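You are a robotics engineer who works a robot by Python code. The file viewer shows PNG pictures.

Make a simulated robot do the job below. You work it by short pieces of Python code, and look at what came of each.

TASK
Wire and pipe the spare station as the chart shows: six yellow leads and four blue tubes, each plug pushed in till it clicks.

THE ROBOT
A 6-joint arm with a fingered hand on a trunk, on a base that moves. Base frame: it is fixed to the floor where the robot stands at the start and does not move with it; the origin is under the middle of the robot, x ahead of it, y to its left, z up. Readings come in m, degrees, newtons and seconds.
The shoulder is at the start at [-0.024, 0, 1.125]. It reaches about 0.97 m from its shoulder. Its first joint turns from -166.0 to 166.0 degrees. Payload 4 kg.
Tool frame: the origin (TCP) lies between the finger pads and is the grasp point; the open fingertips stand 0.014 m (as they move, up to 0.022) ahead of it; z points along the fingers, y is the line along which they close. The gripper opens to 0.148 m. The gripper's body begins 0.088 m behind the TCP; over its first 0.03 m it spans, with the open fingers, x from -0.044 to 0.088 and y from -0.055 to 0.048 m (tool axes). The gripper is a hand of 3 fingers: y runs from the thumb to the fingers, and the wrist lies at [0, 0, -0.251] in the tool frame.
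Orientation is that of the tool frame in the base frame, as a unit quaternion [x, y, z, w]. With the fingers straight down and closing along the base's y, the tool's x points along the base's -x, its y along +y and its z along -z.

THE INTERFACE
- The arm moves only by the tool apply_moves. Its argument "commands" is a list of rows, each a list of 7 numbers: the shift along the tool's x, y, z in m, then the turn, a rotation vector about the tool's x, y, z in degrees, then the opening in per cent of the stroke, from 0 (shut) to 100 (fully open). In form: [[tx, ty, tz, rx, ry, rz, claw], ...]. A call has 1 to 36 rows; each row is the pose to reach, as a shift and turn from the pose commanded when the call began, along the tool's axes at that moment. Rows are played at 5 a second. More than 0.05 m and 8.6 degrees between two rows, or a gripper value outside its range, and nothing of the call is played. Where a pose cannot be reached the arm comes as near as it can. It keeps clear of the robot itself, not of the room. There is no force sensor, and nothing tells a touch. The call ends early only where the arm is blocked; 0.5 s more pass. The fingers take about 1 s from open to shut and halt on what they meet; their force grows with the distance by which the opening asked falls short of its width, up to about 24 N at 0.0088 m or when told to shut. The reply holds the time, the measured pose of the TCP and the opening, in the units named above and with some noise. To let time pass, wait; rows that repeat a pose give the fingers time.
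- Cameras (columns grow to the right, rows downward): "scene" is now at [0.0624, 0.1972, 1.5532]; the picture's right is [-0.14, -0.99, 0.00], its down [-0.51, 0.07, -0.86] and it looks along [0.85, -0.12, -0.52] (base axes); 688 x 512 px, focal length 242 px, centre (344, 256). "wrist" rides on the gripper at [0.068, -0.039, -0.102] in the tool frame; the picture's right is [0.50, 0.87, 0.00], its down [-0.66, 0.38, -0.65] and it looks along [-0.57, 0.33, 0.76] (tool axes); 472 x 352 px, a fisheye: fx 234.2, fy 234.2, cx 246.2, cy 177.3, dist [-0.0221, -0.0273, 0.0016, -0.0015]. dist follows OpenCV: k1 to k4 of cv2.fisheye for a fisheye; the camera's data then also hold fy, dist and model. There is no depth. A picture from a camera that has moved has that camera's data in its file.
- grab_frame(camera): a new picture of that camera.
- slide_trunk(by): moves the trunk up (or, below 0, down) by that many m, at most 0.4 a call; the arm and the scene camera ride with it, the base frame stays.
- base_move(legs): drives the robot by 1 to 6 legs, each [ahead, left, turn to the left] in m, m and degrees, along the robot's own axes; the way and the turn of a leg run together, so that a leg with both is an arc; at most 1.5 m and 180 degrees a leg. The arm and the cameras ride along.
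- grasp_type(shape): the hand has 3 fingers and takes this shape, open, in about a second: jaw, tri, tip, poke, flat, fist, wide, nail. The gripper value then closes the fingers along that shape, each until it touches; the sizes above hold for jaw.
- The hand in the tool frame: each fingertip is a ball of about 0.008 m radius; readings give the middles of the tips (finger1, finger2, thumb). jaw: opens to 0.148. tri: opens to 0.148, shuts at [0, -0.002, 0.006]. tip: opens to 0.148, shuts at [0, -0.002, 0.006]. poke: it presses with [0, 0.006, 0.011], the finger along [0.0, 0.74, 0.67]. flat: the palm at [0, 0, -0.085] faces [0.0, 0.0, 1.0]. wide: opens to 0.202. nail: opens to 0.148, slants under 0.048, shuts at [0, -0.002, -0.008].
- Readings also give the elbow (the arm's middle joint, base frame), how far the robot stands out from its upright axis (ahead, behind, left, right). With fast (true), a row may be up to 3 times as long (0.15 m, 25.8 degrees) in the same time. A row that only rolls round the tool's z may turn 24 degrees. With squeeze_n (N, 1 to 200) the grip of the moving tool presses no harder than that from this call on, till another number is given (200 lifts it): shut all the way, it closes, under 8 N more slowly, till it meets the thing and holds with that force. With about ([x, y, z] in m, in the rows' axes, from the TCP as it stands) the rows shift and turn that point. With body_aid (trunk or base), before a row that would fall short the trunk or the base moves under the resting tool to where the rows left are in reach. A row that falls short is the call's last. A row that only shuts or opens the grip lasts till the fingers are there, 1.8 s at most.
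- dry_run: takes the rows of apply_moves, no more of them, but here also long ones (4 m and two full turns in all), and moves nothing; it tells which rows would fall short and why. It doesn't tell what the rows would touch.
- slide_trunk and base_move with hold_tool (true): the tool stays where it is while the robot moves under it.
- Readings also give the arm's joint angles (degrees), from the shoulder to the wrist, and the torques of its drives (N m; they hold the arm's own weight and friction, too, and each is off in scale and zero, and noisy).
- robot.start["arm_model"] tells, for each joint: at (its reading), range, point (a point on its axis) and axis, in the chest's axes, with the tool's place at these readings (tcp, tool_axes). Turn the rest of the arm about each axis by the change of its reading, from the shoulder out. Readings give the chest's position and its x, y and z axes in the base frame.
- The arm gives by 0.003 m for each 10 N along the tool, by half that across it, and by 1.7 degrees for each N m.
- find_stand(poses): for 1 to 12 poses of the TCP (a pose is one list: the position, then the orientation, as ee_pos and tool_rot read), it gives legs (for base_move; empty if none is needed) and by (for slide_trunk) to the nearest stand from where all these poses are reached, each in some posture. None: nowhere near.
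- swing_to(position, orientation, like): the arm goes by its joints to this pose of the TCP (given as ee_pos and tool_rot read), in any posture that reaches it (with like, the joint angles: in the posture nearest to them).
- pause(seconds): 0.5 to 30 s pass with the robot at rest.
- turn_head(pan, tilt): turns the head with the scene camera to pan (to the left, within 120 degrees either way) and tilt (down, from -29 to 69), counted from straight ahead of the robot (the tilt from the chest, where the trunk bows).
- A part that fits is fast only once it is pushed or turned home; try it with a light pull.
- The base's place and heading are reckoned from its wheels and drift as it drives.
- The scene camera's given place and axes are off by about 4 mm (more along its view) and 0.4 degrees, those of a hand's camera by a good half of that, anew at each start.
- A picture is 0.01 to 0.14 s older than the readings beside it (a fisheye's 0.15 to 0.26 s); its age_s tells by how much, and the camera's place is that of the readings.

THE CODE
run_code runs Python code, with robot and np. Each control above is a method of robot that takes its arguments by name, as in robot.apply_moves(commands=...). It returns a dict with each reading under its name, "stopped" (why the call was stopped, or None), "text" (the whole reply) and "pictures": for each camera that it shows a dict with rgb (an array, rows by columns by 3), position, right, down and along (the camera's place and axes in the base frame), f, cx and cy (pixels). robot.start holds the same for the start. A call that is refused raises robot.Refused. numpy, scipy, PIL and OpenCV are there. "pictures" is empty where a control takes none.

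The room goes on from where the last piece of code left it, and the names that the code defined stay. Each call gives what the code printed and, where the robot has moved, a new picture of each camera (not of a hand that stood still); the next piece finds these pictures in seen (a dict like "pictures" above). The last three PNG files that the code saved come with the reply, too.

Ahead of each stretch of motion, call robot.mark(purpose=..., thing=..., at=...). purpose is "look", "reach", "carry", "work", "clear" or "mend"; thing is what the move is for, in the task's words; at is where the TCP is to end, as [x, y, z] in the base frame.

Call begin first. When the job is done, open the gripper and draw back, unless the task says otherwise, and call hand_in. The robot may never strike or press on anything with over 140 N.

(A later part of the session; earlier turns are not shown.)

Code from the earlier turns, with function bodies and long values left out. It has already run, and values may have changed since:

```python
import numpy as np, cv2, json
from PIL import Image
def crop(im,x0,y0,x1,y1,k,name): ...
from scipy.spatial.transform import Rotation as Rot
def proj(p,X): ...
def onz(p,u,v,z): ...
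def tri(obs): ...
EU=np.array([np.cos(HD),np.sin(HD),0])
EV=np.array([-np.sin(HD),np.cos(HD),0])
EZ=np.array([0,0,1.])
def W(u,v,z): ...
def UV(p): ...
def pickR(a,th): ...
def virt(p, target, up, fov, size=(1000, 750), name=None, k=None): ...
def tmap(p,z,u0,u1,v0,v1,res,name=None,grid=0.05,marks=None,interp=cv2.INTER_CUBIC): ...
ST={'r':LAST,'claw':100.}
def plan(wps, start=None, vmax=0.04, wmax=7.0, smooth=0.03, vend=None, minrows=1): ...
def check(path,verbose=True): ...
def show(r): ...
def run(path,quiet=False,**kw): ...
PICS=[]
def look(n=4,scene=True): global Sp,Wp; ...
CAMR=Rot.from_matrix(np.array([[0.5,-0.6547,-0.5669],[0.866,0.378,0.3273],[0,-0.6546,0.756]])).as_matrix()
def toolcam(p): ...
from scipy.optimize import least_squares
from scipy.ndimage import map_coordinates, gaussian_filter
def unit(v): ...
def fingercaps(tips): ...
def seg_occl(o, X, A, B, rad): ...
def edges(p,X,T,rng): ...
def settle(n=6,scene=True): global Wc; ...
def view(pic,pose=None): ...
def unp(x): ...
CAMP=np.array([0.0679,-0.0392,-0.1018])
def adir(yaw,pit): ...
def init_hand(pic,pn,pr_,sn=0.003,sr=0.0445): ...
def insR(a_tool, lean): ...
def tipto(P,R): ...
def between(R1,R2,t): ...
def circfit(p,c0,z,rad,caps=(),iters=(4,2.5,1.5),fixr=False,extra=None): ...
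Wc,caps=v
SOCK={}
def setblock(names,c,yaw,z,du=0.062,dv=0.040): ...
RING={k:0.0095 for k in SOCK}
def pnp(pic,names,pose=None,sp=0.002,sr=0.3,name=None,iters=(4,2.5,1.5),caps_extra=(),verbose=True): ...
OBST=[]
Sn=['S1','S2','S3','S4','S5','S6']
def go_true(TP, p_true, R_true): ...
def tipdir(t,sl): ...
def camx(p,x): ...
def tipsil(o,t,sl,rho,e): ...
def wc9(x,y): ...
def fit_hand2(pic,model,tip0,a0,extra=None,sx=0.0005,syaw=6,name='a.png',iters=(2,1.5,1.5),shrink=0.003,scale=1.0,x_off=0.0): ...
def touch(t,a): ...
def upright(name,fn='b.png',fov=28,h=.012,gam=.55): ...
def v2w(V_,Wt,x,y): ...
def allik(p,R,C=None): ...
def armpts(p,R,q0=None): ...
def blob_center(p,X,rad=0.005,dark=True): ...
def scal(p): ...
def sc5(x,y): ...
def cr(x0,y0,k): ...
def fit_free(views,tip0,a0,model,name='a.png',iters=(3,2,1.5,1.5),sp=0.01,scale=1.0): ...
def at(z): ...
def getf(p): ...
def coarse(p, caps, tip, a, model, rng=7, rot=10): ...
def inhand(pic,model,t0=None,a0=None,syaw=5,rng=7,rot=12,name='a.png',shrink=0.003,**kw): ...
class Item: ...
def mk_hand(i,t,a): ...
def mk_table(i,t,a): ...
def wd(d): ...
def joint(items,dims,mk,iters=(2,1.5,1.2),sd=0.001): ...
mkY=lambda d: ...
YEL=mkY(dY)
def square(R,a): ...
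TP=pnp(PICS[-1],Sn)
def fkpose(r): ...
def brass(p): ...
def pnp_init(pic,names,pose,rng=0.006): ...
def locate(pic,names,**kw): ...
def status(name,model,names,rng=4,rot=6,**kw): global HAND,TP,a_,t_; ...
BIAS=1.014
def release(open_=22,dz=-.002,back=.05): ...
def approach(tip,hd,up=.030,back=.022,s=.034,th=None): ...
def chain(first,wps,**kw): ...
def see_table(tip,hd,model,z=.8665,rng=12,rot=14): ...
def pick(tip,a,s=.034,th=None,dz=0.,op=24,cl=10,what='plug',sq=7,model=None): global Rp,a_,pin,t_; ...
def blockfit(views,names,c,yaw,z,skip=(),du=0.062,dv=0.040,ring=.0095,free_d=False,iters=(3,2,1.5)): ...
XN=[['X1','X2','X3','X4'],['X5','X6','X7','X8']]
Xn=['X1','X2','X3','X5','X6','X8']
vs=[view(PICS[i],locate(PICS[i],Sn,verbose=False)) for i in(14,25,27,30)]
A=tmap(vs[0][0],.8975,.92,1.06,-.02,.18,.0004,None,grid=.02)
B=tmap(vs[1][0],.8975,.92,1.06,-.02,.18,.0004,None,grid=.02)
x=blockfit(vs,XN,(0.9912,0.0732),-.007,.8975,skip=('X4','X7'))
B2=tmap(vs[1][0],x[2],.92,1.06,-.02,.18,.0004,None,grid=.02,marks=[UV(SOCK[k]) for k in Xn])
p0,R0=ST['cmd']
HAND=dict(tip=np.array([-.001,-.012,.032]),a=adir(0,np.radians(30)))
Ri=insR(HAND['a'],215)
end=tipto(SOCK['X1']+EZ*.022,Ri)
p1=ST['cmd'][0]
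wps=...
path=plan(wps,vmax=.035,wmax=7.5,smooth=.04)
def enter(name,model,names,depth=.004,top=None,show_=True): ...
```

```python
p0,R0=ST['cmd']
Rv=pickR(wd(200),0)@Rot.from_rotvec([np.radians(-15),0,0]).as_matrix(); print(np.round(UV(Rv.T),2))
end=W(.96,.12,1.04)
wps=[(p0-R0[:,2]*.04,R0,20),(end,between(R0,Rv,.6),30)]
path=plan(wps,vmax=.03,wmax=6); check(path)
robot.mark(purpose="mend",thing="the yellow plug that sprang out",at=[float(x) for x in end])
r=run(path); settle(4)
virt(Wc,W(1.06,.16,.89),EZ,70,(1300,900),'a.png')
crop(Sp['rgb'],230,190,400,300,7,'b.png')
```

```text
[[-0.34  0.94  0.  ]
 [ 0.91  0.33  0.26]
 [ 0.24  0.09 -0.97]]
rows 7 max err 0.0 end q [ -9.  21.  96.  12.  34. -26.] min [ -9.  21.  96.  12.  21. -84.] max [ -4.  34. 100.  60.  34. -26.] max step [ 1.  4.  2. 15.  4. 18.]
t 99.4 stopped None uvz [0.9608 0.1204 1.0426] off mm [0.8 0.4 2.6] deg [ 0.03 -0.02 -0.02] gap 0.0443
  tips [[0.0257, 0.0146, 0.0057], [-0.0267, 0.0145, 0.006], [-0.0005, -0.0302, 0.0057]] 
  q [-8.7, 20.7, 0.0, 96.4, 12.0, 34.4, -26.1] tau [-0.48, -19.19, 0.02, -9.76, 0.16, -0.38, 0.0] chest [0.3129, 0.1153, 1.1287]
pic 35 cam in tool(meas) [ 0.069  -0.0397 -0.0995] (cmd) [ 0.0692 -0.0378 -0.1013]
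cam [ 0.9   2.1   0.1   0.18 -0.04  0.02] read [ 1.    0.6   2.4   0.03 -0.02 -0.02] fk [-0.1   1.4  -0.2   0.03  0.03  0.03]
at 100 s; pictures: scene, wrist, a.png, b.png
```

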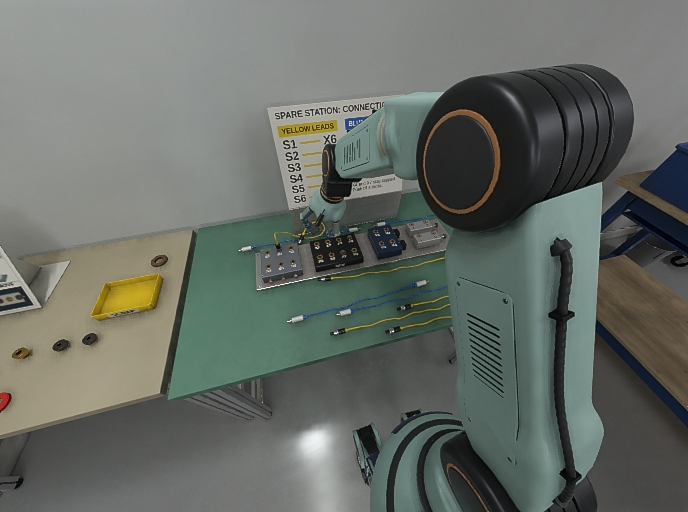

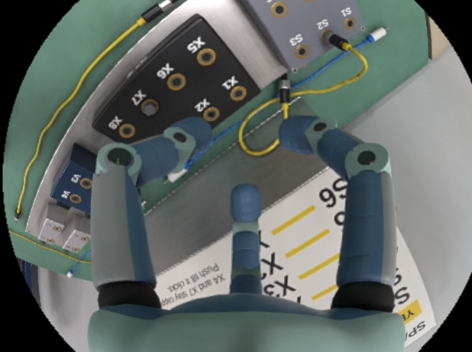

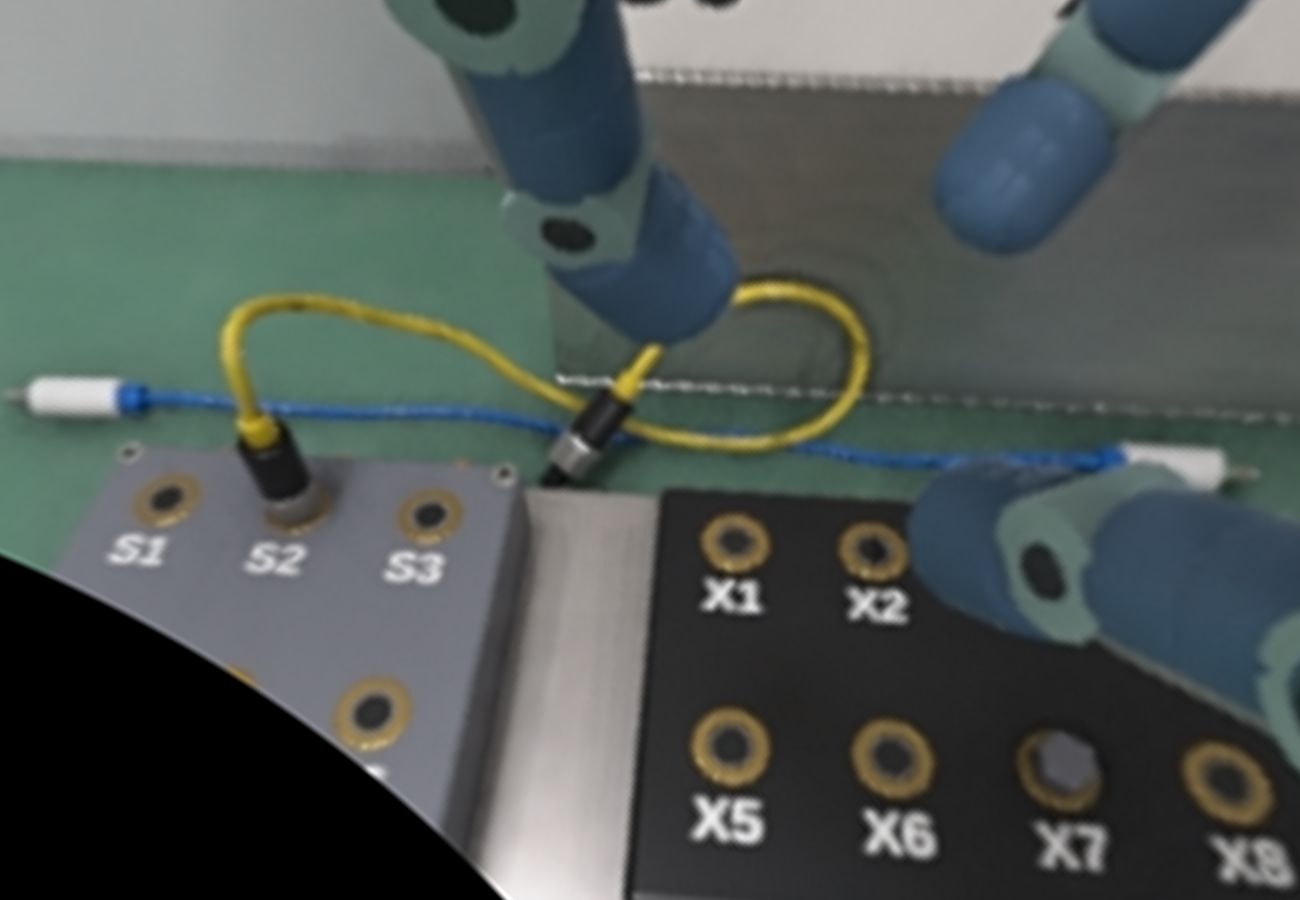

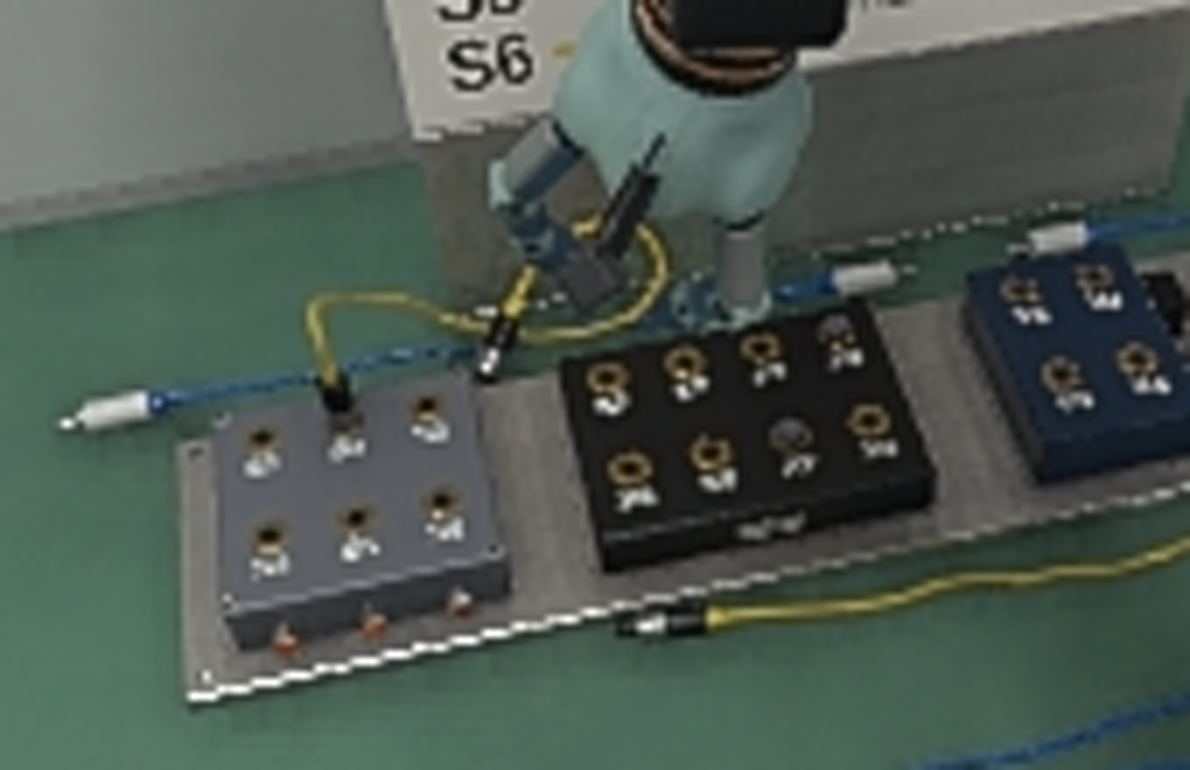

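```python
T34=locate(PICS[34],Xn,verbose=False); T35=locate(PICS[35],Xn+['S1','S3','S6'])
v34=view(PICS[34],T34); v35=view(PICS[35],T35)
V_=virt(Wc,W(1.06,.16,.89),EZ,70,(1300,900))
n35=v2w(V_,Wc,553,480); r35=v2w(V_,Wc,627,388); Sc=scal(Sp); s_=cr(230,190,7)
A,rr=tri([(v35[0],*n35),(v34[0],289,96)]); print(np.round(UV(A),4),rr)
B,rr=tri([(v35[0],*v2w(V_,Wc,590,437)),(v34[0],289.5,116)]); print(np.round(UV(B),4),rr,np.linalg.norm(A-B))
a0=unit(A-B); tip,a=fit_free([v35,v34],A+a0*.003,a0,YEL,iters=(3,2,1.5,1.2))
t1,a1=fit_free([v35],tip,a,YEL,iters=(2,1.5,1.2),name=None)
for nm,x,y in(('stand foot L',557,379),('stand foot R',1290,418),('plate back',590,490)): print(nm,np.round(UV(onz(v35[0],*v2w(V_,Wc,x,y),.861 if 'stand' in nm else .866)),4))
crop(PICS[34]['W']['rgb'],200,60,450,230,5,'b.png')
```

```text
pnp: true-cmd mm [ 0.69 -1.17  2.01] deg [ 0.16 -0.19  0.07] dr 0.05 {'X1': (36, 0.17), 'X2': (27, 0.08), 'X5': (36, 0.24), 'X6': (36, 0.09), 'X8': (32, 0.13), 'S1': (35, 0.13), 'S3': (36, 0.2), 'S6': (29, 0.21)}
[1.0684 0.1943 0.8652] [array([-0.1,  0.2]), array([ 0.1, -0.2])]
[1.0776 0.1824 0.878 ] [array([ 0.2, -0.5]), array([-0.4,  0.8])] 0.019791451126985875
tip [1.0669 0.1965 0.8627] rear [1.0862 0.1769 0.8827] heading 134.4 slope -36.0 n 202 res 0.18
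tip [1.0637 0.1961 0.8663] rear [1.084  0.1764 0.8852] heading 135.9 slope -33.8 n 126 res 0.19
stand foot L [1.123  0.2009 0.861 ]
stand foot R [ 1.121  -0.0813  0.861 ]
plate back [1.064  0.1808 0.866 ]
at 100 s; pictures: a.png, b.png
```

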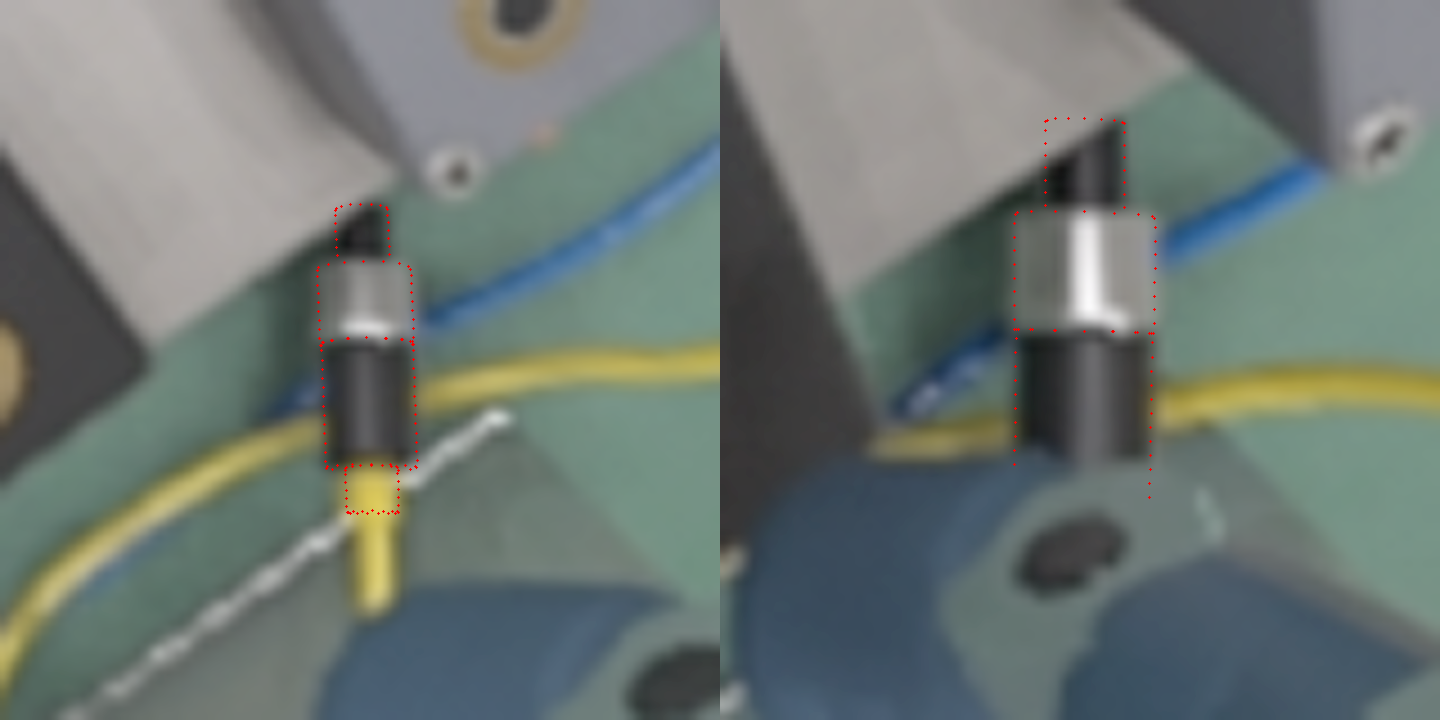

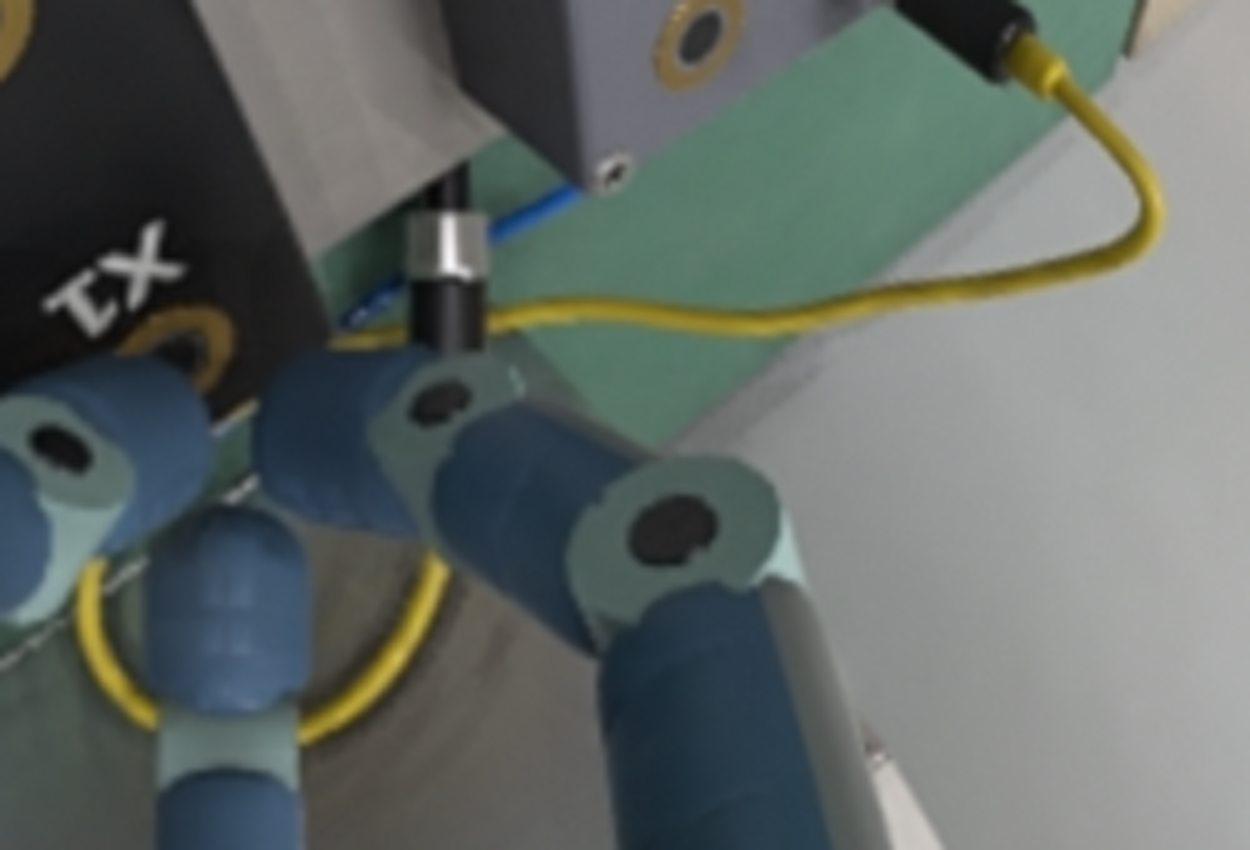

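```python
BOX={'table':(.65,1.25,-.585,.565,.80,.8595),'plate':(.903,1.064,-.365,.348,.85,.866),'S':(.921,1.046,.199,.325,.85,.9025),'X':(.920,1.043,-.012,.156,.85,.8987),
 'V':(.92,1.046,-.152,-.064,.85,.9035),'cyl':(.93,1.04,-.33,-.21,.85,.903),'stand':(1.122,1.135,-.215,.201,.85,.975)}
def tipsat(cl):
    r_=.008+cl/100*.074; return [[r_*.866,r_*.5,.0058],[-r_*.866,r_*.5,.0058],[0,-r_,.0058]]
def handspheres(cl):
    P=[];Rr=[];L=[]
    for i,t in enumerate(tipsat(cl)):
        t=np.array(t); r_=np.hypot(t[0],t[1]); e=np.array([t[0],t[1],0])/r_; Z=np.array([0,0,1.])
        c=t+e*.0025-Z*.0025; d=t+e*.0145-Z*.015; m=e*(0.037+0.6*r_)-Z*0.040; b=e*0.036-Z*0.088
        for A,B,rad,n in((c,d,.0095,4),(d,m,.0105,5),(m,b,.012,6)):
            for s in np.linspace(0,1,n): P.append(A+s*(B-A)); Rr.append(rad); L.append('f%d'%i)
    for z in(-.10,-.125):
        for an in np.radians(np.arange(0,360,30)): P.append([.036*np.cos(an),.036*np.sin(an),z]); Rr.append(.014); L.append('palm')
    for z in(-.16,-.19,-.22,-.251): P.append([0,0,z]); Rr.append(.04 if z>-.2 else .058); L.append('wrist')
    for s in(0,.5,1): P.append(CAMP-CAMR[:,2]*.012+s*np.array([-.03,.017,-.03])); Rr.append(.02 if s==0 else .011); L.append('cam')
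    return np.array(P),np.array(Rr),np.array(L)
PLUGGED={'S2':.007}
def clear(p,R,hs,skip=(),detail=False):
    P,Rr,L=hs; Q=UV(p+P@R.T); out={}
    for k,b in BOX.items():
        if k in skip: continue
        lo=np.array(b[0::2]); hi=np.array(b[1::2]); d=np.maximum(lo-Q,Q-hi); dd=np.linalg.norm(np.maximum(d,0),axis=1)+np.minimum(d.max(1),0)-Rr; out[k]=dd
    nrm=unit([-.29,0,.14]); dd=(Q-np.array([1.125,0,.975]))@nrm-Rr; dd=np.where((Q[:,2]>.96)&(Q[:,1]<.21+Rr)&(Q[:,1]>-.235-Rr),dd,1); out['chart']=dd
    for k,rad in PLUGGED.items():
        if k in skip: continue
        s=UV(SOCK[k]); rr_=np.linalg.norm(Q[:,:2]-s[:2],axis=1)
        out[k]=np.minimum(np.hypot(np.maximum(rr_-rad,0),np.maximum(Q[:,2]-s[2]-.033,0)),np.hypot(np.maximum(rr_-.004,0),np.maximum(Q[:,2]-s[2]-.05,0)))-Rr
    if detail: return sorted([(round(float(v.min())*1000,1),k,str(L[v.argmin()])) for k,v in out.items()])[:4]
    return min(v.min() for v in out.values())
off=T35[0]-PICS[35]['cmd'][0]
hs=handspheres(19); res=[]
G=tip-a*.035
for top in(0,1):
  for th in range(25,66,5):
    for ph in range(-90,91,6):
      for dy in(-16,-8,0,8,16):
        up=unit(EZ-(EZ@a)*a); s=Rot.from_rotvec(a*np.radians(ph)).apply(up); p_=np.radians(th)
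        z=a*np.cos(p_)-s*np.sin(p_); y=-(a*np.sin(p_)+s*np.cos(p_)); R=np.array([np.cross(y,z),y,z]).T@Rot.from_rotvec([0,0,np.radians(dy)]).as_matrix()
        p=G-R@np.array([0,.004,.005])
        if top: continue
        res.append((min(clear(p-R[:,2]*b,R,hs) for b in(0,.02)),th,ph,dy,R,p))
for th in range(25,66,5):
    b=max([x for x in res if x[1]==th],key=lambda x:x[0]-abs(x[3])*1e-4); print(th,b[2],b[3],np.round(UV(b[4][:,2]),2),clear(b[5],b[4],hs,detail=True))
```

```text
25 -42 0 [-0.18  0.59 -0.79] [(-27.7, 'chart', 'palm'), (-19.0, 'stand', 'palm'), (1.7, 'table', 'f1'), (9.0, 'X', 'f2')]
30 -54 0 [-0.08  0.66 -0.75] [(-18.9, 'stand', 'palm'), (-16.8, 'chart', 'palm'), (-1.5, 'X', 'f2'), (0.7, 'table', 'f1')]
35 -60 0 [ 0.01  0.7  -0.71] [(-9.8, 'stand', 'palm'), (-7.9, 'chart', 'palm'), (-5.2, 'X', 'f2'), (0.7, 'table', 'f1')]
40 -60 8 [ 0.1   0.7  -0.71] [(-0.2, 'X', 'f2'), (-0.2, 'stand', 'palm'), (0.3, 'table', 'f1'), (0.9, 'chart', 'palm')]
45 -42 -8 [ 0.15  0.52 -0.84] [(4.3, 'stand', 'f0'), (4.5, 'X', 'f2'), (4.8, 'table', 'f1'), (6.2, 'chart', 'palm')]
50 -48 0 [ 0.25  0.55 -0.79] [(3.7, 'table', 'f1'), (6.2, 'plate', 'f2'), (6.3, 'X', 'f2'), (7.1, 'stand', 'f0')]
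55 -48 0 [ 0.34  0.53 -0.78] [(4.2, 'plate', 'f2'), (4.2, 'table', 'f1'), (6.1, 'S', 'f2'), (6.1, 'X', 'f2')]
60 -48 0 [ 0.42  0.5  -0.76] [(2.3, 'plate', 'f2'), (3.8, 'S', 'f2'), (4.8, 'table', 'f1'), (6.9, 'X', 'f2')]
65 -48 0 [ 0.49  0.46 -0.74] [(0.3, 'plate', 'f2'), (1.6, 'S', 'f2'), (5.3, 'table', 'f1'), (7.2, 'X', 'f2')]
at 100 s; pictures: none, as the robot has not moved
```

```python
from scipy.ndimage import distance_transform_edt, maximum_filter
def colormask(p,kind):
    im=getf(p); R,G,B=im[...,0],im[...,1],im[...,2]
    return ((np.minimum(R,G)-B>45)&(G>.72*R)&(R>G-8)) if kind=='y' else ((B-R>70)&(B-G>35))
def ridge(p,kind):
    m=colormask(p,kind); d=gaussian_filter(m.astype(float),1.0)
    gy,gx=np.gradient(d); ys,xs=np.nonzero(m&((d>=np.roll(d,1,0))&(d>=np.roll(d,-1,0))|(d>=np.roll(d,1,1))&(d>=np.roll(d,-1,1))))
    return np.c_[xs,ys]
def carve(views,box,kind,res=.002):
    g=np.stack(np.meshgrid(*[np.arange(box[2*i],box[2*i+1],res) for i in range(3)],indexing='ij'),-1).reshape(-1,3); X=g[:,:1]*EU+g[:,1:2]*EV+g[:,2:]*EZ
    ok=np.ones(len(g),bool)
    for p in views:
        m=gaussian_filter(colormask(p,kind).astype(float),.5); uv=proj(p,X); ok&=map_coordinates(m,[uv[:,1],uv[:,0]],order=1,mode='constant')>.6
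    return g[ok]
cab=carve([v34[0],v35[0]],(1.05,1.122,.05,.27,.86,.99),'y')
for v0 in np.arange(.26,.05,-.015):
    c=cab[np.abs(cab[:,1]-v0)<.003]
    if len(c): print(round(v0,3),[np.round(c[m].mean(0),3) for m in(c[:,2]<.895,c[:,2]>=.895) if m.any()])
best=[x for x in res if x[1]==50 and x[2]==-48 and x[3]==0][0]; Rg,pg=best[4],best[5]
print([np.round(UV(pg+Rg@np.array(t)),3) for t in tipsat(19)],np.round(UV(Rg.T),2))
print(allik(pg,Rg))
```

```text
0.26 [array([1.056, 0.259, 0.955])]
0.245 [array([1.07 , 0.244, 0.938])]
0.23 [array([1.081, 0.23 , 0.924])]
0.215 [array([1.099, 0.214, 0.892]), array([1.085, 0.214, 0.908])]
0.2 [array([1.094, 0.2  , 0.886]), array([1.078, 0.201, 0.902])]
0.185 [array([1.085, 0.186, 0.887])]
0.125 [array([1.113, 0.124, 0.919])]
0.11 [array([1.116, 0.112, 0.917])]
0.095 [array([1.1  , 0.094, 0.875]), array([1.084, 0.094, 0.905])]
0.08 [array([1.122, 0.082, 0.876])]
[array([1.097, 0.19 , 0.895]), array([1.09 , 0.16 , 0.872]), array([1.062, 0.184, 0.88 ])] [[ 0.17  0.78  0.6 ]
 [ 0.95 -0.29  0.1 ]
 [ 0.25  0.55 -0.79]]
[array([  -3.,   56.,   62., -132.,  -46.,  166.]), array([ -3.,  56.,  62.,  48.,  46., -14.])]
at 100 s; pictures: none, as the robot has not moved
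```

```python
BOX['slot']=(1.08,1.11,-.05,.36,.85,.8655)
G=tip-a*.036; res=[]; up=unit(EZ-(EZ@a)*a)
for th in(44,48,52,56):
    for ph in range(-60,-10,4):
      for dy in(-16,-8,0,8,16):
        s=Rot.from_rotvec(a*np.radians(ph)).apply(up); p_=np.radians(th)
        z=a*np.cos(p_)-s*np.sin(p_); y=-(a*np.sin(p_)+s*np.cos(p_)); R=np.array([np.cross(y,z),y,z]).T@Rot.from_rotvec([0,0,np.radians(dy)]).as_matrix()
        p=G-R@np.array([0,.003,.005]); res.append((min(clear(p-R[:,2]*b,R,hs) for b in(0,.02,.04)),th,ph,dy,R,p))
for th in(44,48,52,56):
  for dy in(-8,0):
    b=max([x for x in res if x[1]==th and x[3]==dy],key=lambda x:x[0]); print(th,b[2],b[3],np.round(UV(b[4][:,2]),2),clear(b[5],b[4],hs,detail=True))
```

```text
44 -44 -8 [ 0.14  0.54 -0.83] [(-0.9, 'slot', 'f1'), (2.1, 'X', 'f2'), (3.2, 'stand', 'palm'), (3.3, 'chart', 'palm')]
44 -48 0 [ 0.15  0.58 -0.8 ] [(-2.4, 'slot', 'f1'), (0.6, 'stand', 'f0'), (2.6, 'chart', 'palm'), (3.6, 'table', 'f1')]
48 -40 -8 [ 0.2   0.48 -0.85] [(0.3, 'slot', 'f1'), (3.6, 'stand', 'f0'), (4.9, 'chart', 'f0'), (6.3, 'table', 'f1')]
48 -44 0 [ 0.21  0.52 -0.83] [(-1.2, 'slot', 'f1'), (1.2, 'stand', 'f0'), (4.8, 'table', 'f1'), (8.1, 'S', 'f2')]
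52 -36 -8 [ 0.24  0.41 -0.88] [(1.7, 'slot', 'f1'), (3.8, 'stand', 'f0'), (6.2, 'chart', 'f0'), (6.4, 'plate', 'f2')]
52 -40 0 [ 0.26  0.46 -0.85] [(0.0, 'slot', 'f1'), (1.8, 'stand', 'f0'), (4.4, 'S', 'f2'), (4.8, 'chart', 'f0')]
56 -32 -8 [ 0.29  0.33 -0.9 ] [(3.2, 'slot', 'f1'), (3.6, 'S', 'f2'), (3.8, 'stand', 'f0'), (5.4, 'plate', 'f2')]
56 -36 0 [ 0.31  0.38 -0.87] [(1.0, 'S', 'f2'), (1.4, 'slot', 'f1'), (2.2, 'stand', 'f0'), (6.3, 'chart', 'f0')]
at 100 s; pictures: none, as the robot has not moved
```

```python
b=[x for x in res if x[1]==48 and x[2]==-40 and x[3]==-8][0]; Rg=b[4]; offc=W(.0005,-.0016,.0017); pg=b[5]-offc
pre=pg-Rg[:,2]*.03
path=plan([(pg-Rg[:,2]*.085,Rg,20),(pre,Rg,19)],vmax=.025,wmax=6); check(path)
print([round(clear(p,R,handspheres(c))*1000) for p,R,c in path])
robot.mark(purpose="mend",thing="the yellow plug that sprang out",at=[float(x) for x in pg])
r=run(path); settle(4)
v=view(PICS[-1]); t0,a0=coarse(*v,tip-offc,a,YEL,8,10)
t1,a1=fit_free([v],t0,a0,YEL,iters=(2,1.5,1.2))
TP=locate(PICS[-1],Xn+['S3'])
t2,a2=fit_free([view(PICS[-1],TP),v35,v34],tip,a,YEL,iters=(2,1.5,1.2),name='b.png')
```

```text
rows 12 max err 0.0 end q [-4. 54. 58. 36. 51. -6.] min [ -8.  22.  58.  14.  35. -26.] max [-2. 54. 95. 36. 53. -6.] max step [1. 4. 5. 3. 3. 3.]
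[112, 105, 96, 87, 76, 63, 48, 35, 20, 12, 9, 7]
t 102.7 stopped None uvz [1.0775 0.1632 0.9123] off mm [0.5 2.1 0.5] deg [-0.13  0.03  0.04] gap 0.0275
  tips [[0.019, 0.011, 0.0055], [-0.0193, 0.0106, 0.006], [0.0004, -0.0219, 0.0059]] 
  q [-3.8, 54.4, 0.0, 58.3, 36.1, 51.1, -5.8] tau [-0.59, -28.08, -0.26, -9.4, 0.42, -0.09, -0.01] chest [0.313, 0.1154, 1.1287]
pic 36 cam in tool(meas) [ 0.0669 -0.0385 -0.1018] (cmd) [ 0.0691 -0.0388 -0.1012]
cam [ 1.    1.1   0.3  -0.09 -0.14  0.1 ] read [ 0.2   2.    0.6  -0.13  0.03  0.04] fk [-0.5   1.9  -0.5  -0.12  0.05  0.04]
tip [1.0655 0.1977 0.8615] rear [1.0829 0.1775 0.8826] heading 130.8 slope -38.3 n 117 res 0.15
pnp: true-cmd mm [ 2.15 -1.15  1.69] deg [ 0.1  -0.03  0.05] dr -0.24 {'X5': (36, 0.08), 'X6': (36, 0.08), 'X8': (36, 0.3), 'S3': (36, 0.08)}
tip [1.0678 0.1966 0.8625] rear [1.0853 0.1765 0.8836] heading 131.1 slope -38.2 n 317 res 0.19
at 103 s; pictures: scene, wrist, a.png
```

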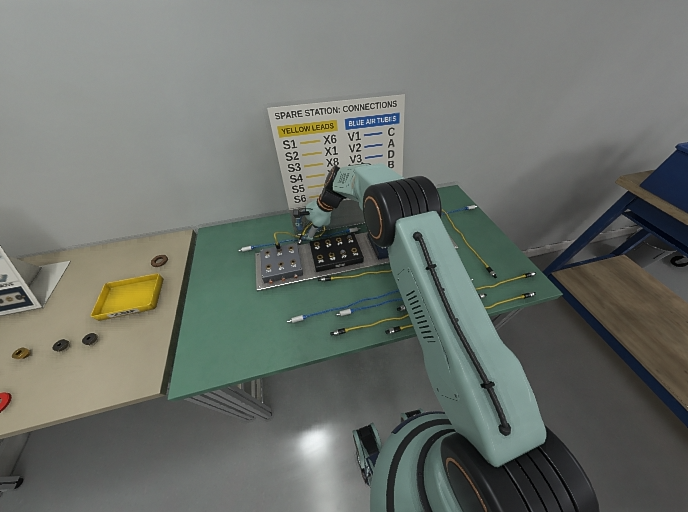

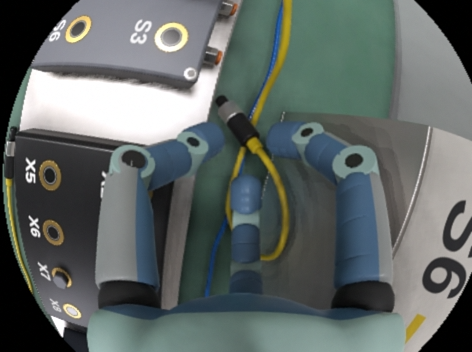

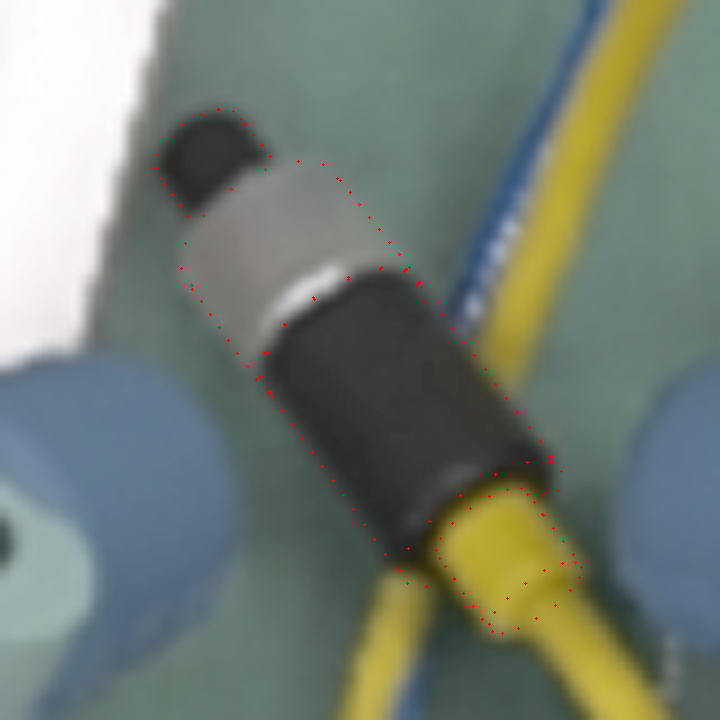

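```python
tip,a=t2,a2; offc=TP[0]-ST['cmd'][0]
def posesearch(tip,a,s,ths,phs,dys,cl=18,yax=.003,backs=(0,.015)):
    hs=handspheres(cl); G=tip-a*s; res=[]; up=unit(EZ-(EZ@a)*a)
    for th in ths:
        for ph in phs:
            for dy in dys:
                s_=Rot.from_rotvec(a*np.radians(ph)).apply(up); p_=np.radians(th)
                z=a*np.cos(p_)-s_*np.sin(p_); y=-(a*np.sin(p_)+s_*np.cos(p_)); R=np.array([np.cross(y,z),y,z]).T@Rot.from_rotvec([0,0,np.radians(dy)]).as_matrix()
                p=G-R@np.array([0,yax,.005]); res.append((min(clear(p-R[:,2]*b,R,hs) for b in backs),th,ph,dy,R,p))
    for th in ths:
        for dy in dys:
            b=max([x for x in res if x[1]==th and x[3]==dy],key=lambda x:x[0]); print(th,b[2],b[3],np.round(UV(b[4][:,2]),2),clear(b[5],b[4],hs,detail=True))
    return res
res=posesearch(tip,a,.036,(36,39,42,45),range(-60,-20,3),(-8,0,8))
```

```text
36 -51 -8 [ 0.08  0.61 -0.79] [(-3.9, 'chart', 'palm'), (-3.2, 'stand', 'palm'), (-2.1, 'X', 'f2'), (-1.0, 'slot', 'f1')]
36 -48 0 [ 0.07  0.58 -0.81] [(-4.6, 'chart', 'palm'), (-3.2, 'stand', 'f0'), (-1.4, 'slot', 'f1'), (4.6, 'table', 'f1')]
36 -54 8 [ 0.08  0.63 -0.77] [(-5.6, 'chart', 'palm'), (-4.6, 'stand', 'f0'), (-2.7, 'slot', 'f1'), (3.3, 'table', 'f1')]
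39 -42 -8 [ 0.11  0.52 -0.85] [(0.3, 'stand', 'f0'), (0.4, 'slot', 'f1'), (1.3, 'chart', 'palm'), (5.8, 'X', 'f2')]
39 -48 0 [ 0.12  0.57 -0.81] [(-1.0, 'slot', 'f1'), (-0.8, 'stand', 'f0'), (1.1, 'chart', 'palm'), (5.0, 'table', 'f1')]
39 -54 8 [ 0.13  0.62 -0.77] [(-2.4, 'slot', 'f1'), (-2.1, 'stand', 'f0'), (0.0, 'chart', 'palm'), (3.6, 'table', 'f1')]
42 -42 -8 [ 0.16  0.5  -0.85] [(1.0, 'slot', 'f1'), (2.7, 'stand', 'f0'), (3.4, 'chart', 'f0'), (6.2, 'X', 'f2')]
42 -45 0 [ 0.17  0.53 -0.83] [(-0.4, 'stand', 'f0'), (-0.2, 'slot', 'f1'), (5.8, 'table', 'f1'), (6.7, 'chart', 'f0')]
42 -51 8 [ 0.18  0.59 -0.79] [(-1.8, 'slot', 'f1'), (-1.4, 'stand', 'f0'), (4.2, 'table', 'f1'), (5.7, 'chart', 'f0')]
45 -39 -8 [ 0.19  0.45 -0.87] [(1.9, 'slot', 'f1'), (2.8, 'stand', 'f0'), (4.4, 'chart', 'f0'), (7.9, 'table', 'f1')]
45 -45 0 [ 0.22  0.51 -0.83] [(0.2, 'slot', 'f1'), (2.1, 'stand', 'f0'), (4.1, 'chart', 'f0'), (6.2, 'table', 'f1')]
45 -48 8 [ 0.22  0.54 -0.81] [(-1.1, 'slot', 'f1'), (-0.7, 'stand', 'f0'), (4.9, 'table', 'f1'), (5.5, 'S', 'f2')]
at 103 s; pictures: none, as the robot has not moved
```

```python
from PIL import Image
Image.fromarray(np.clip(PICS[-1]['W']['rgb'],0,255).astype(np.uint8)).resize((1416,1056),Image.BICUBIC).save('w.png')
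s=robot.grab_frame(camera='scene')
print(s.keys())
Image.fromarray(s['pictures']['scene']['rgb']).resize((1376,1024),Image.BICUBIC).save('s.png')
print(ST['r']['text'])
print(UV(tip),UV(a),offc)
```

```text
dict_keys(['stopped', 'text', 'taken', 'pictures'])
time_s: 103.2
ee_pos: [0.9555, 0.5234, 0.9124]
tool_rot: [0.629, 0.729, 0.21, -0.168]
finger_gap: 0.0275
shape: jaw
fingertips: [[0.019, 0.011, 0.0055], [-0.0193, 0.0106, 0.006], [0.0004, -0.0219, 0.0059]]
joint angles: [-3.8, 54.3, 0.0, 58.5, 36.2, 51.0, -5.9]
joint torques: [-0.52, -27.78, -0.23, -9.7, 0.35, -0.02, 0.1]
elbow: [0.6626, 0.2624, 1.2675]
trunk travel left (down, up): [-0.275, 0.042]
robot x, y, heading: [0.3652, 0.1373, 20.0]
stands out: [0.728, 0.278, 0.351, 0.26]
chest position: [0.3129, 0.1154, 1.1287]
chest axes: [[0.9318, 0.3382, -0.1322], [-0.3412, 0.94, 0.0], [0.1243, 0.0451, 0.9912]]
head pan, tilt: [-15.0, 50.0]
[1.06776588 0.19658364 0.86254112] [-0.51636166  0.59179974 -0.61898603] [ 0.00241732 -0.00033964  0.00169091]
at 103 s; pictures: w.png, s.png
```

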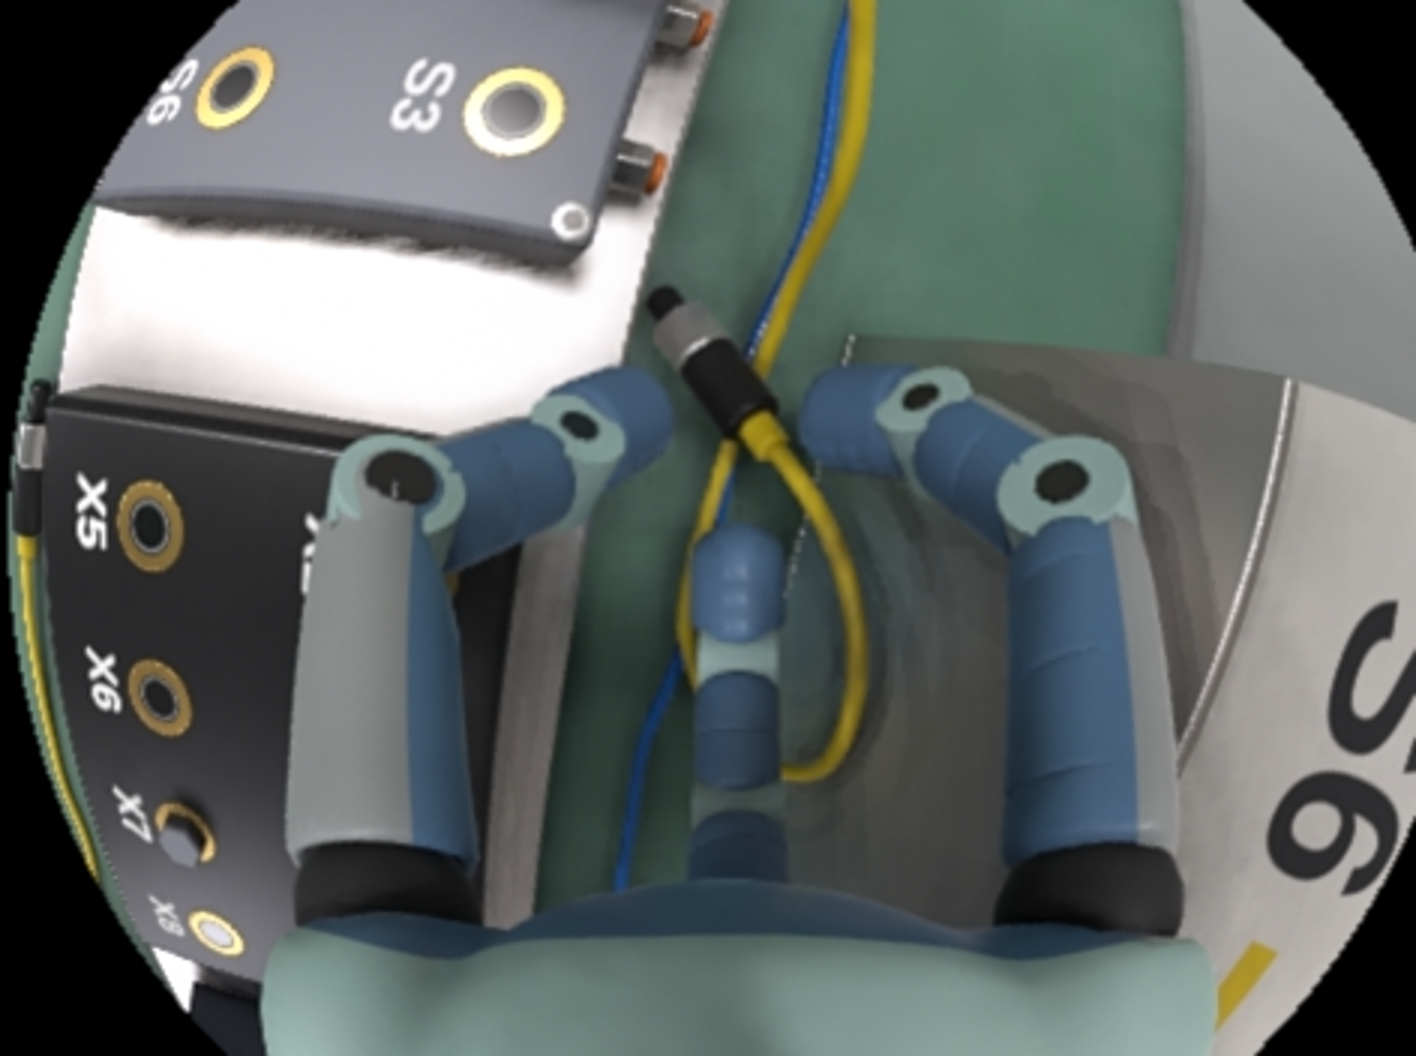

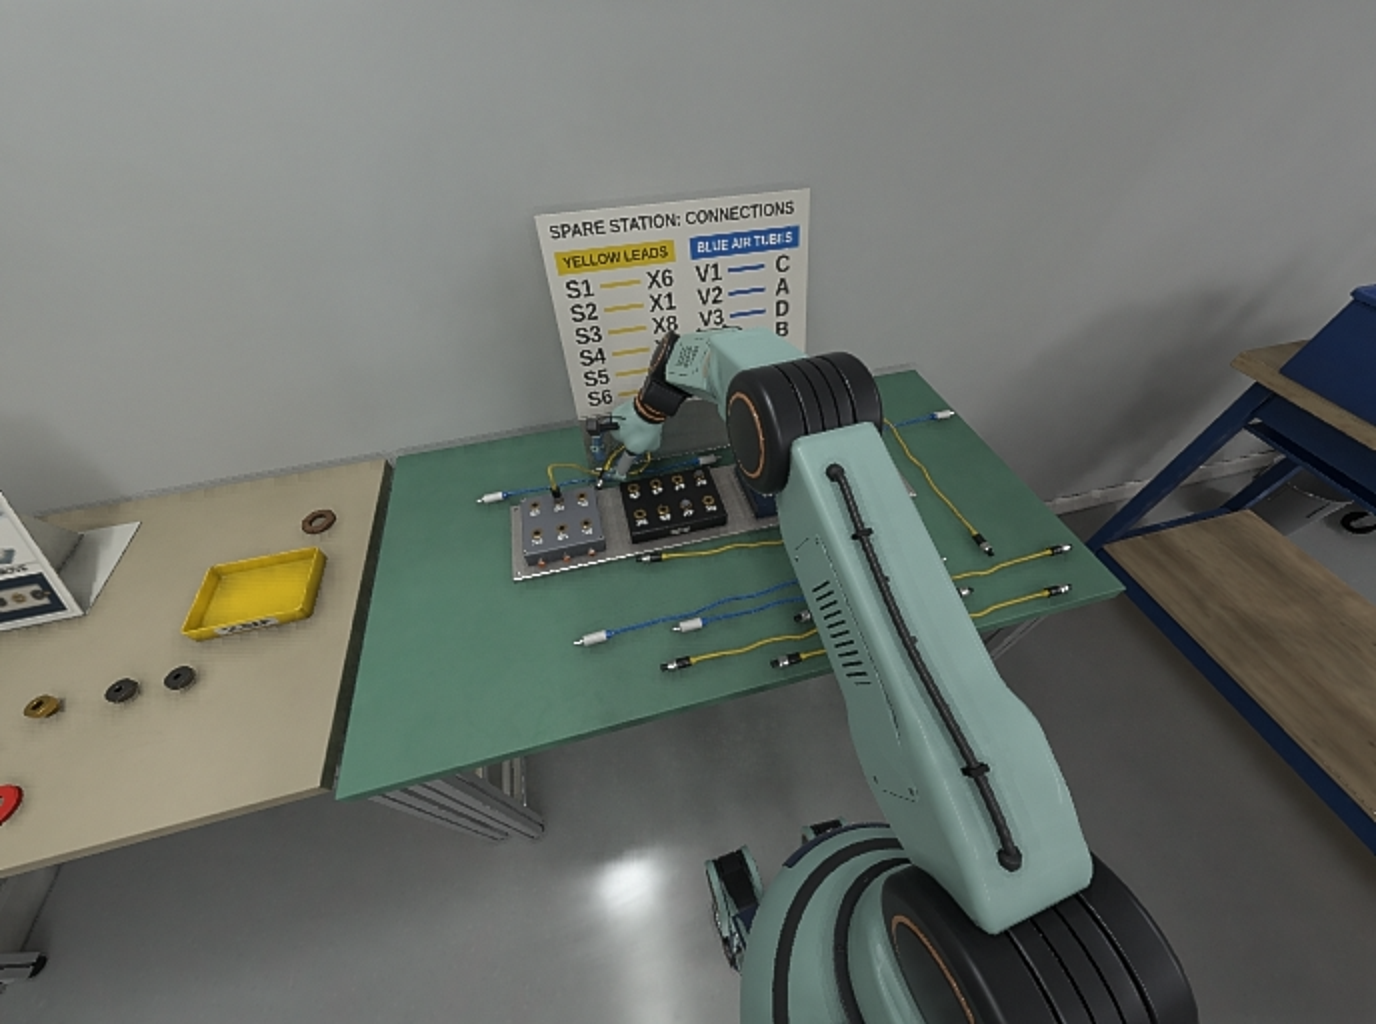

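```python
c=[x for x in res if x[1]==42 and x[2]==-42 and x[3]==-8][0]
Rg,pg=c[4],c[5]
pc,Rc=ST['cmd']
print('now',UV(pc),UV(Rc[:,2]),UV(Rc[:,1]),'goal',UV(pg),UV(Rg[:,2]),UV(Rg[:,1]),'turn',np.degrees(Rot.from_matrix(Rc.T@Rg).magnitude()))
vw=unit(CAMP-np.array([0,0,.005]))
pg2=pg-offc+Rg@(vw*.0019+np.array([.001,0,0]))
path=plan([(pg2-Rg[:,2]*.018,Rg,18),(pg2,Rg,18)],vmax=.012,wmax=4,smooth=.01)
check(path); hs=handspheres(18)
for p,R,c_ in path: print(np.round(UV(p),4),clear(p+offc,R,hs,detail=True)[:2], np.round(R.T@(tip-a*.036-p-offc)*1000,1))
```

```text
now [1.07701147 0.16115957 0.91177564] [ 0.19688694  0.48153849 -0.85402355] [ 0.96905582 -0.22785783  0.0949296 ] goal [1.08264757 0.1734038  0.88891606] [ 0.1559982   0.50223107 -0.85054601] [ 0.97578168 -0.21203666  0.05376404] turn 2.6634383947795945
rows 4 max err 0.0 end q [-4. 59. 52. 36. 54. -5.] min [-4. 56. 52. 36. 53. -6.] max [-4. 59. 56. 36. 55. -5.] max step [0. 2. 3. 0. 2. 1.]
[1.0772 0.1643 0.9076] [(4.5, 'chart', 'f0'), (6.9, 'stand', 'f0')] [-1.4  2.3 28.1]
[1.0783 0.1699 0.899 ] [(4.7, 'chart', 'f0'), (4.9, 'stand', 'f0')] [-2.   3.5 17.7]
[1.0794 0.1737 0.8927] [(3.8, 'stand', 'f0'), (6.4, 'slot', 'f1')] [-2.   3.6 10.2]
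[1.08   0.1756 0.8895] [(3.2, 'stand', 'f0'), (3.3, 'slot', 'f1')] [-2.   3.6  6.5]
at 103 s; pictures: none, as the robot has not moved
```

```python
robot.mark(purpose="mend",thing="yellow plug for X1",at=[float(x) for x in pg2])
r=run(path,quiet=True,squeeze_n=7); settle(4,False); show(ST['r'])
pt=toolcam(PICS[-1]['W']); pt.pop('_f',None)
caps=[(A,B,rad-.003*(i%3==0)) for i,(A,B,rad) in enumerate(fingercaps(ST['r']['fingertips']))]
t0=Rg.T@(tip-pg2-offc); t0=CAMP+(t0-CAMP)/BIAS; a0=Rg.T@a
t1,a1=coarse(pt,caps,t0,a0,YEL,6,8)
t1,a1=fit_free([(pt,caps)],t1,a1,YEL,sp=.003)
def rel(t,a_,tips):
    tips=np.array(tips); mid=(tips[0]+tips[1])/2; s=(t-mid)@a_; c=t-a_*s-mid; ax=unit(tips[0]-tips[1]); nn=np.cross(a_,ax)
    d=[np.linalg.norm(np.cross(x-t,a_))*1000 for x in tips]
    print('s %.1f side %.1f delta %.1f yaw %.1f pitch %.1f'%(s*1000,c@ax*1000,c@nn*1000,np.degrees(np.arcsin(a_[0])),np.degrees(np.arctan2(-a_[1],a_[2]))),'tip dists',np.round(d,1),'s of tips',np.round([(t-x)@a_*1000 for x in tips],1))
rel(t0,a0,ST['r']['fingertips']); rel(t1,a1,ST['r']['fingertips'])
```

```text
pic 37 cam in tool(meas) [ 0.0686 -0.0391 -0.1018] (cmd) [ 0.0698 -0.041  -0.1016]
cam [-1.4   1.3   0.8  -0.25 -0.07 -0.29] read [-1.4   0.8   0.5  -0.33 -0.13 -0.09] fk [-1.    1.1   0.4  -0.25 -0.09 -0.3 ]
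t 104.7 stopped None uvz [1.0786 0.1764 0.89  ] off mm [-1.4  0.8  0.5] deg [-0.33 -0.13 -0.09] gap 0.0253
  tips [[0.0178, 0.0103, 0.0061], [-0.0181, 0.0096, 0.0057], [-0.0002, -0.0201, 0.0061]] 
  q [-4.5, 58.7, 0.0, 53.2, 36.2, 53.6, -4.3] tau [-0.78, -28.41, -0.53, -9.79, 0.37, -0.02, 0.04] chest [0.3129, 0.1154, 1.1287]
tip [-0.0046 -0.021   0.0335] rear [-0.0002  0.0024  0.0092] heading -100.6 slope 45.6 n 106 res 0.13
s 39.4 side -1.3 delta -5.7 yaw 5.3 pitch 41.7 tip dists [20.1 17.5 16.5] s of tips [37.8 41.  19.3]
s 41.7 side -1.8 delta -3.2 yaw 6.7 pitch 44.0 tip dists [20.  16.3 18.2] s of tips [39.7 43.6 20.8]
at 105 s; pictures: scene, wrist, a.png
```

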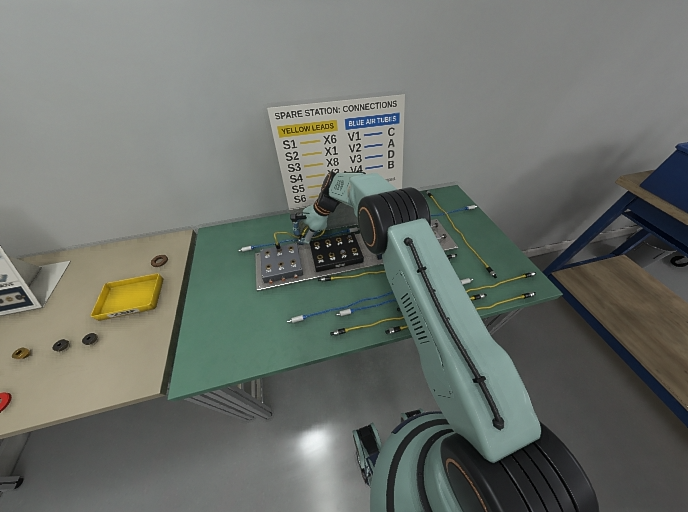

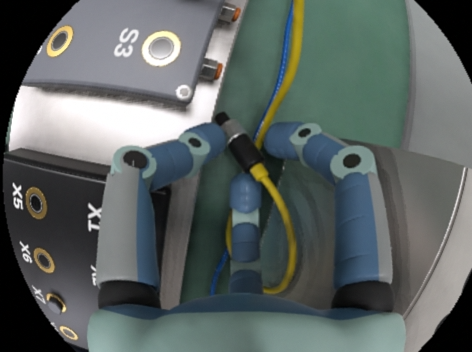

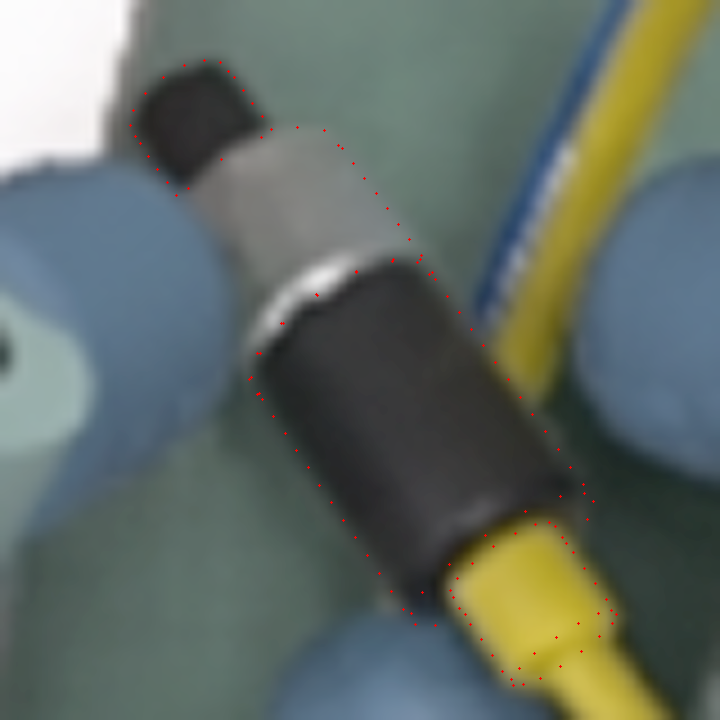

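```python
TP=locate(PICS[-1],['S3','S6','X5','X6'])
pc,Rc=ST['cmd']
nn=np.array([0,a1[2],-a1[1]])
for adv,dn in((.005,.001),(.005,0),(.006,0),(.004,0)):
    d=a1*adv+nn*dn+np.array([-.0012,0,0]); 
    print(adv,dn,clear(TP[0]+Rc@d,TP[1],handspheres(18),detail=True),clear(TP[0]+Rc@d,TP[1],handspheres(11),detail=True))
print(np.round(UV(TP[0]+TP[1]@(CAMP+(t1-CAMP)*BIAS)),4),UV(TP[1]@a1))
for t in ST['r']['fingertips']: print(np.round(UV(TP[0]+TP[1]@np.array(t)),4))
```

```text
pnp: true-cmd mm [ 1.36 -1.69  2.72] deg [-0.06 -0.19 -0.24] dr -0.22 {'S3': (36, 0.07), 'S6': (18, 0.08), 'X5': (36, 0.17), 'X6': (36, 0.13)}
0.005 0.001 [(0.2, 'slot', 'f1'), (6.2, 'stand', 'f0'), (6.2, 'table', 'f1'), (8.3, 'X', 'f2')] [(2.4, 'slot', 'f1'), (7.6, 'X', 'f2'), (8.1, 'stand', 'f0'), (8.4, 'table', 'f1')]
0.005 0 [(0.8, 'slot', 'f1'), (6.8, 'table', 'f1'), (7.0, 'stand', 'f0'), (7.3, 'chart', 'f0')] [(3.0, 'slot', 'f1'), (7.6, 'X', 'f2'), (9.0, 'stand', 'f0'), (9.0, 'table', 'f1')]
0.006 0 [(0.2, 'slot', 'f1'), (6.2, 'table', 'f1'), (7.6, 'stand', 'f0'), (8.1, 'S', 'f2')] [(2.4, 'slot', 'f1'), (7.9, 'X', 'f2'), (8.4, 'table', 'f1'), (8.7, 'plate', 'f2')]
0.004 0 [(1.4, 'slot', 'f1'), (6.5, 'stand', 'f0'), (7.1, 'chart', 'f0'), (7.4, 'table', 'f1')] [(3.6, 'slot', 'f1'), (7.4, 'X', 'f2'), (7.8, 'chart', 'f0'), (8.4, 'stand', 'f0')]
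[1.0669 0.1978 0.862 ] [-0.54001491  0.60398209 -0.58616511]
[1.0951 0.1896 0.897 ]
[1.0888 0.1595 0.8785]
[1.0627 0.1811 0.8858]
at 105 s; pictures: none, as the robot has not moved
```

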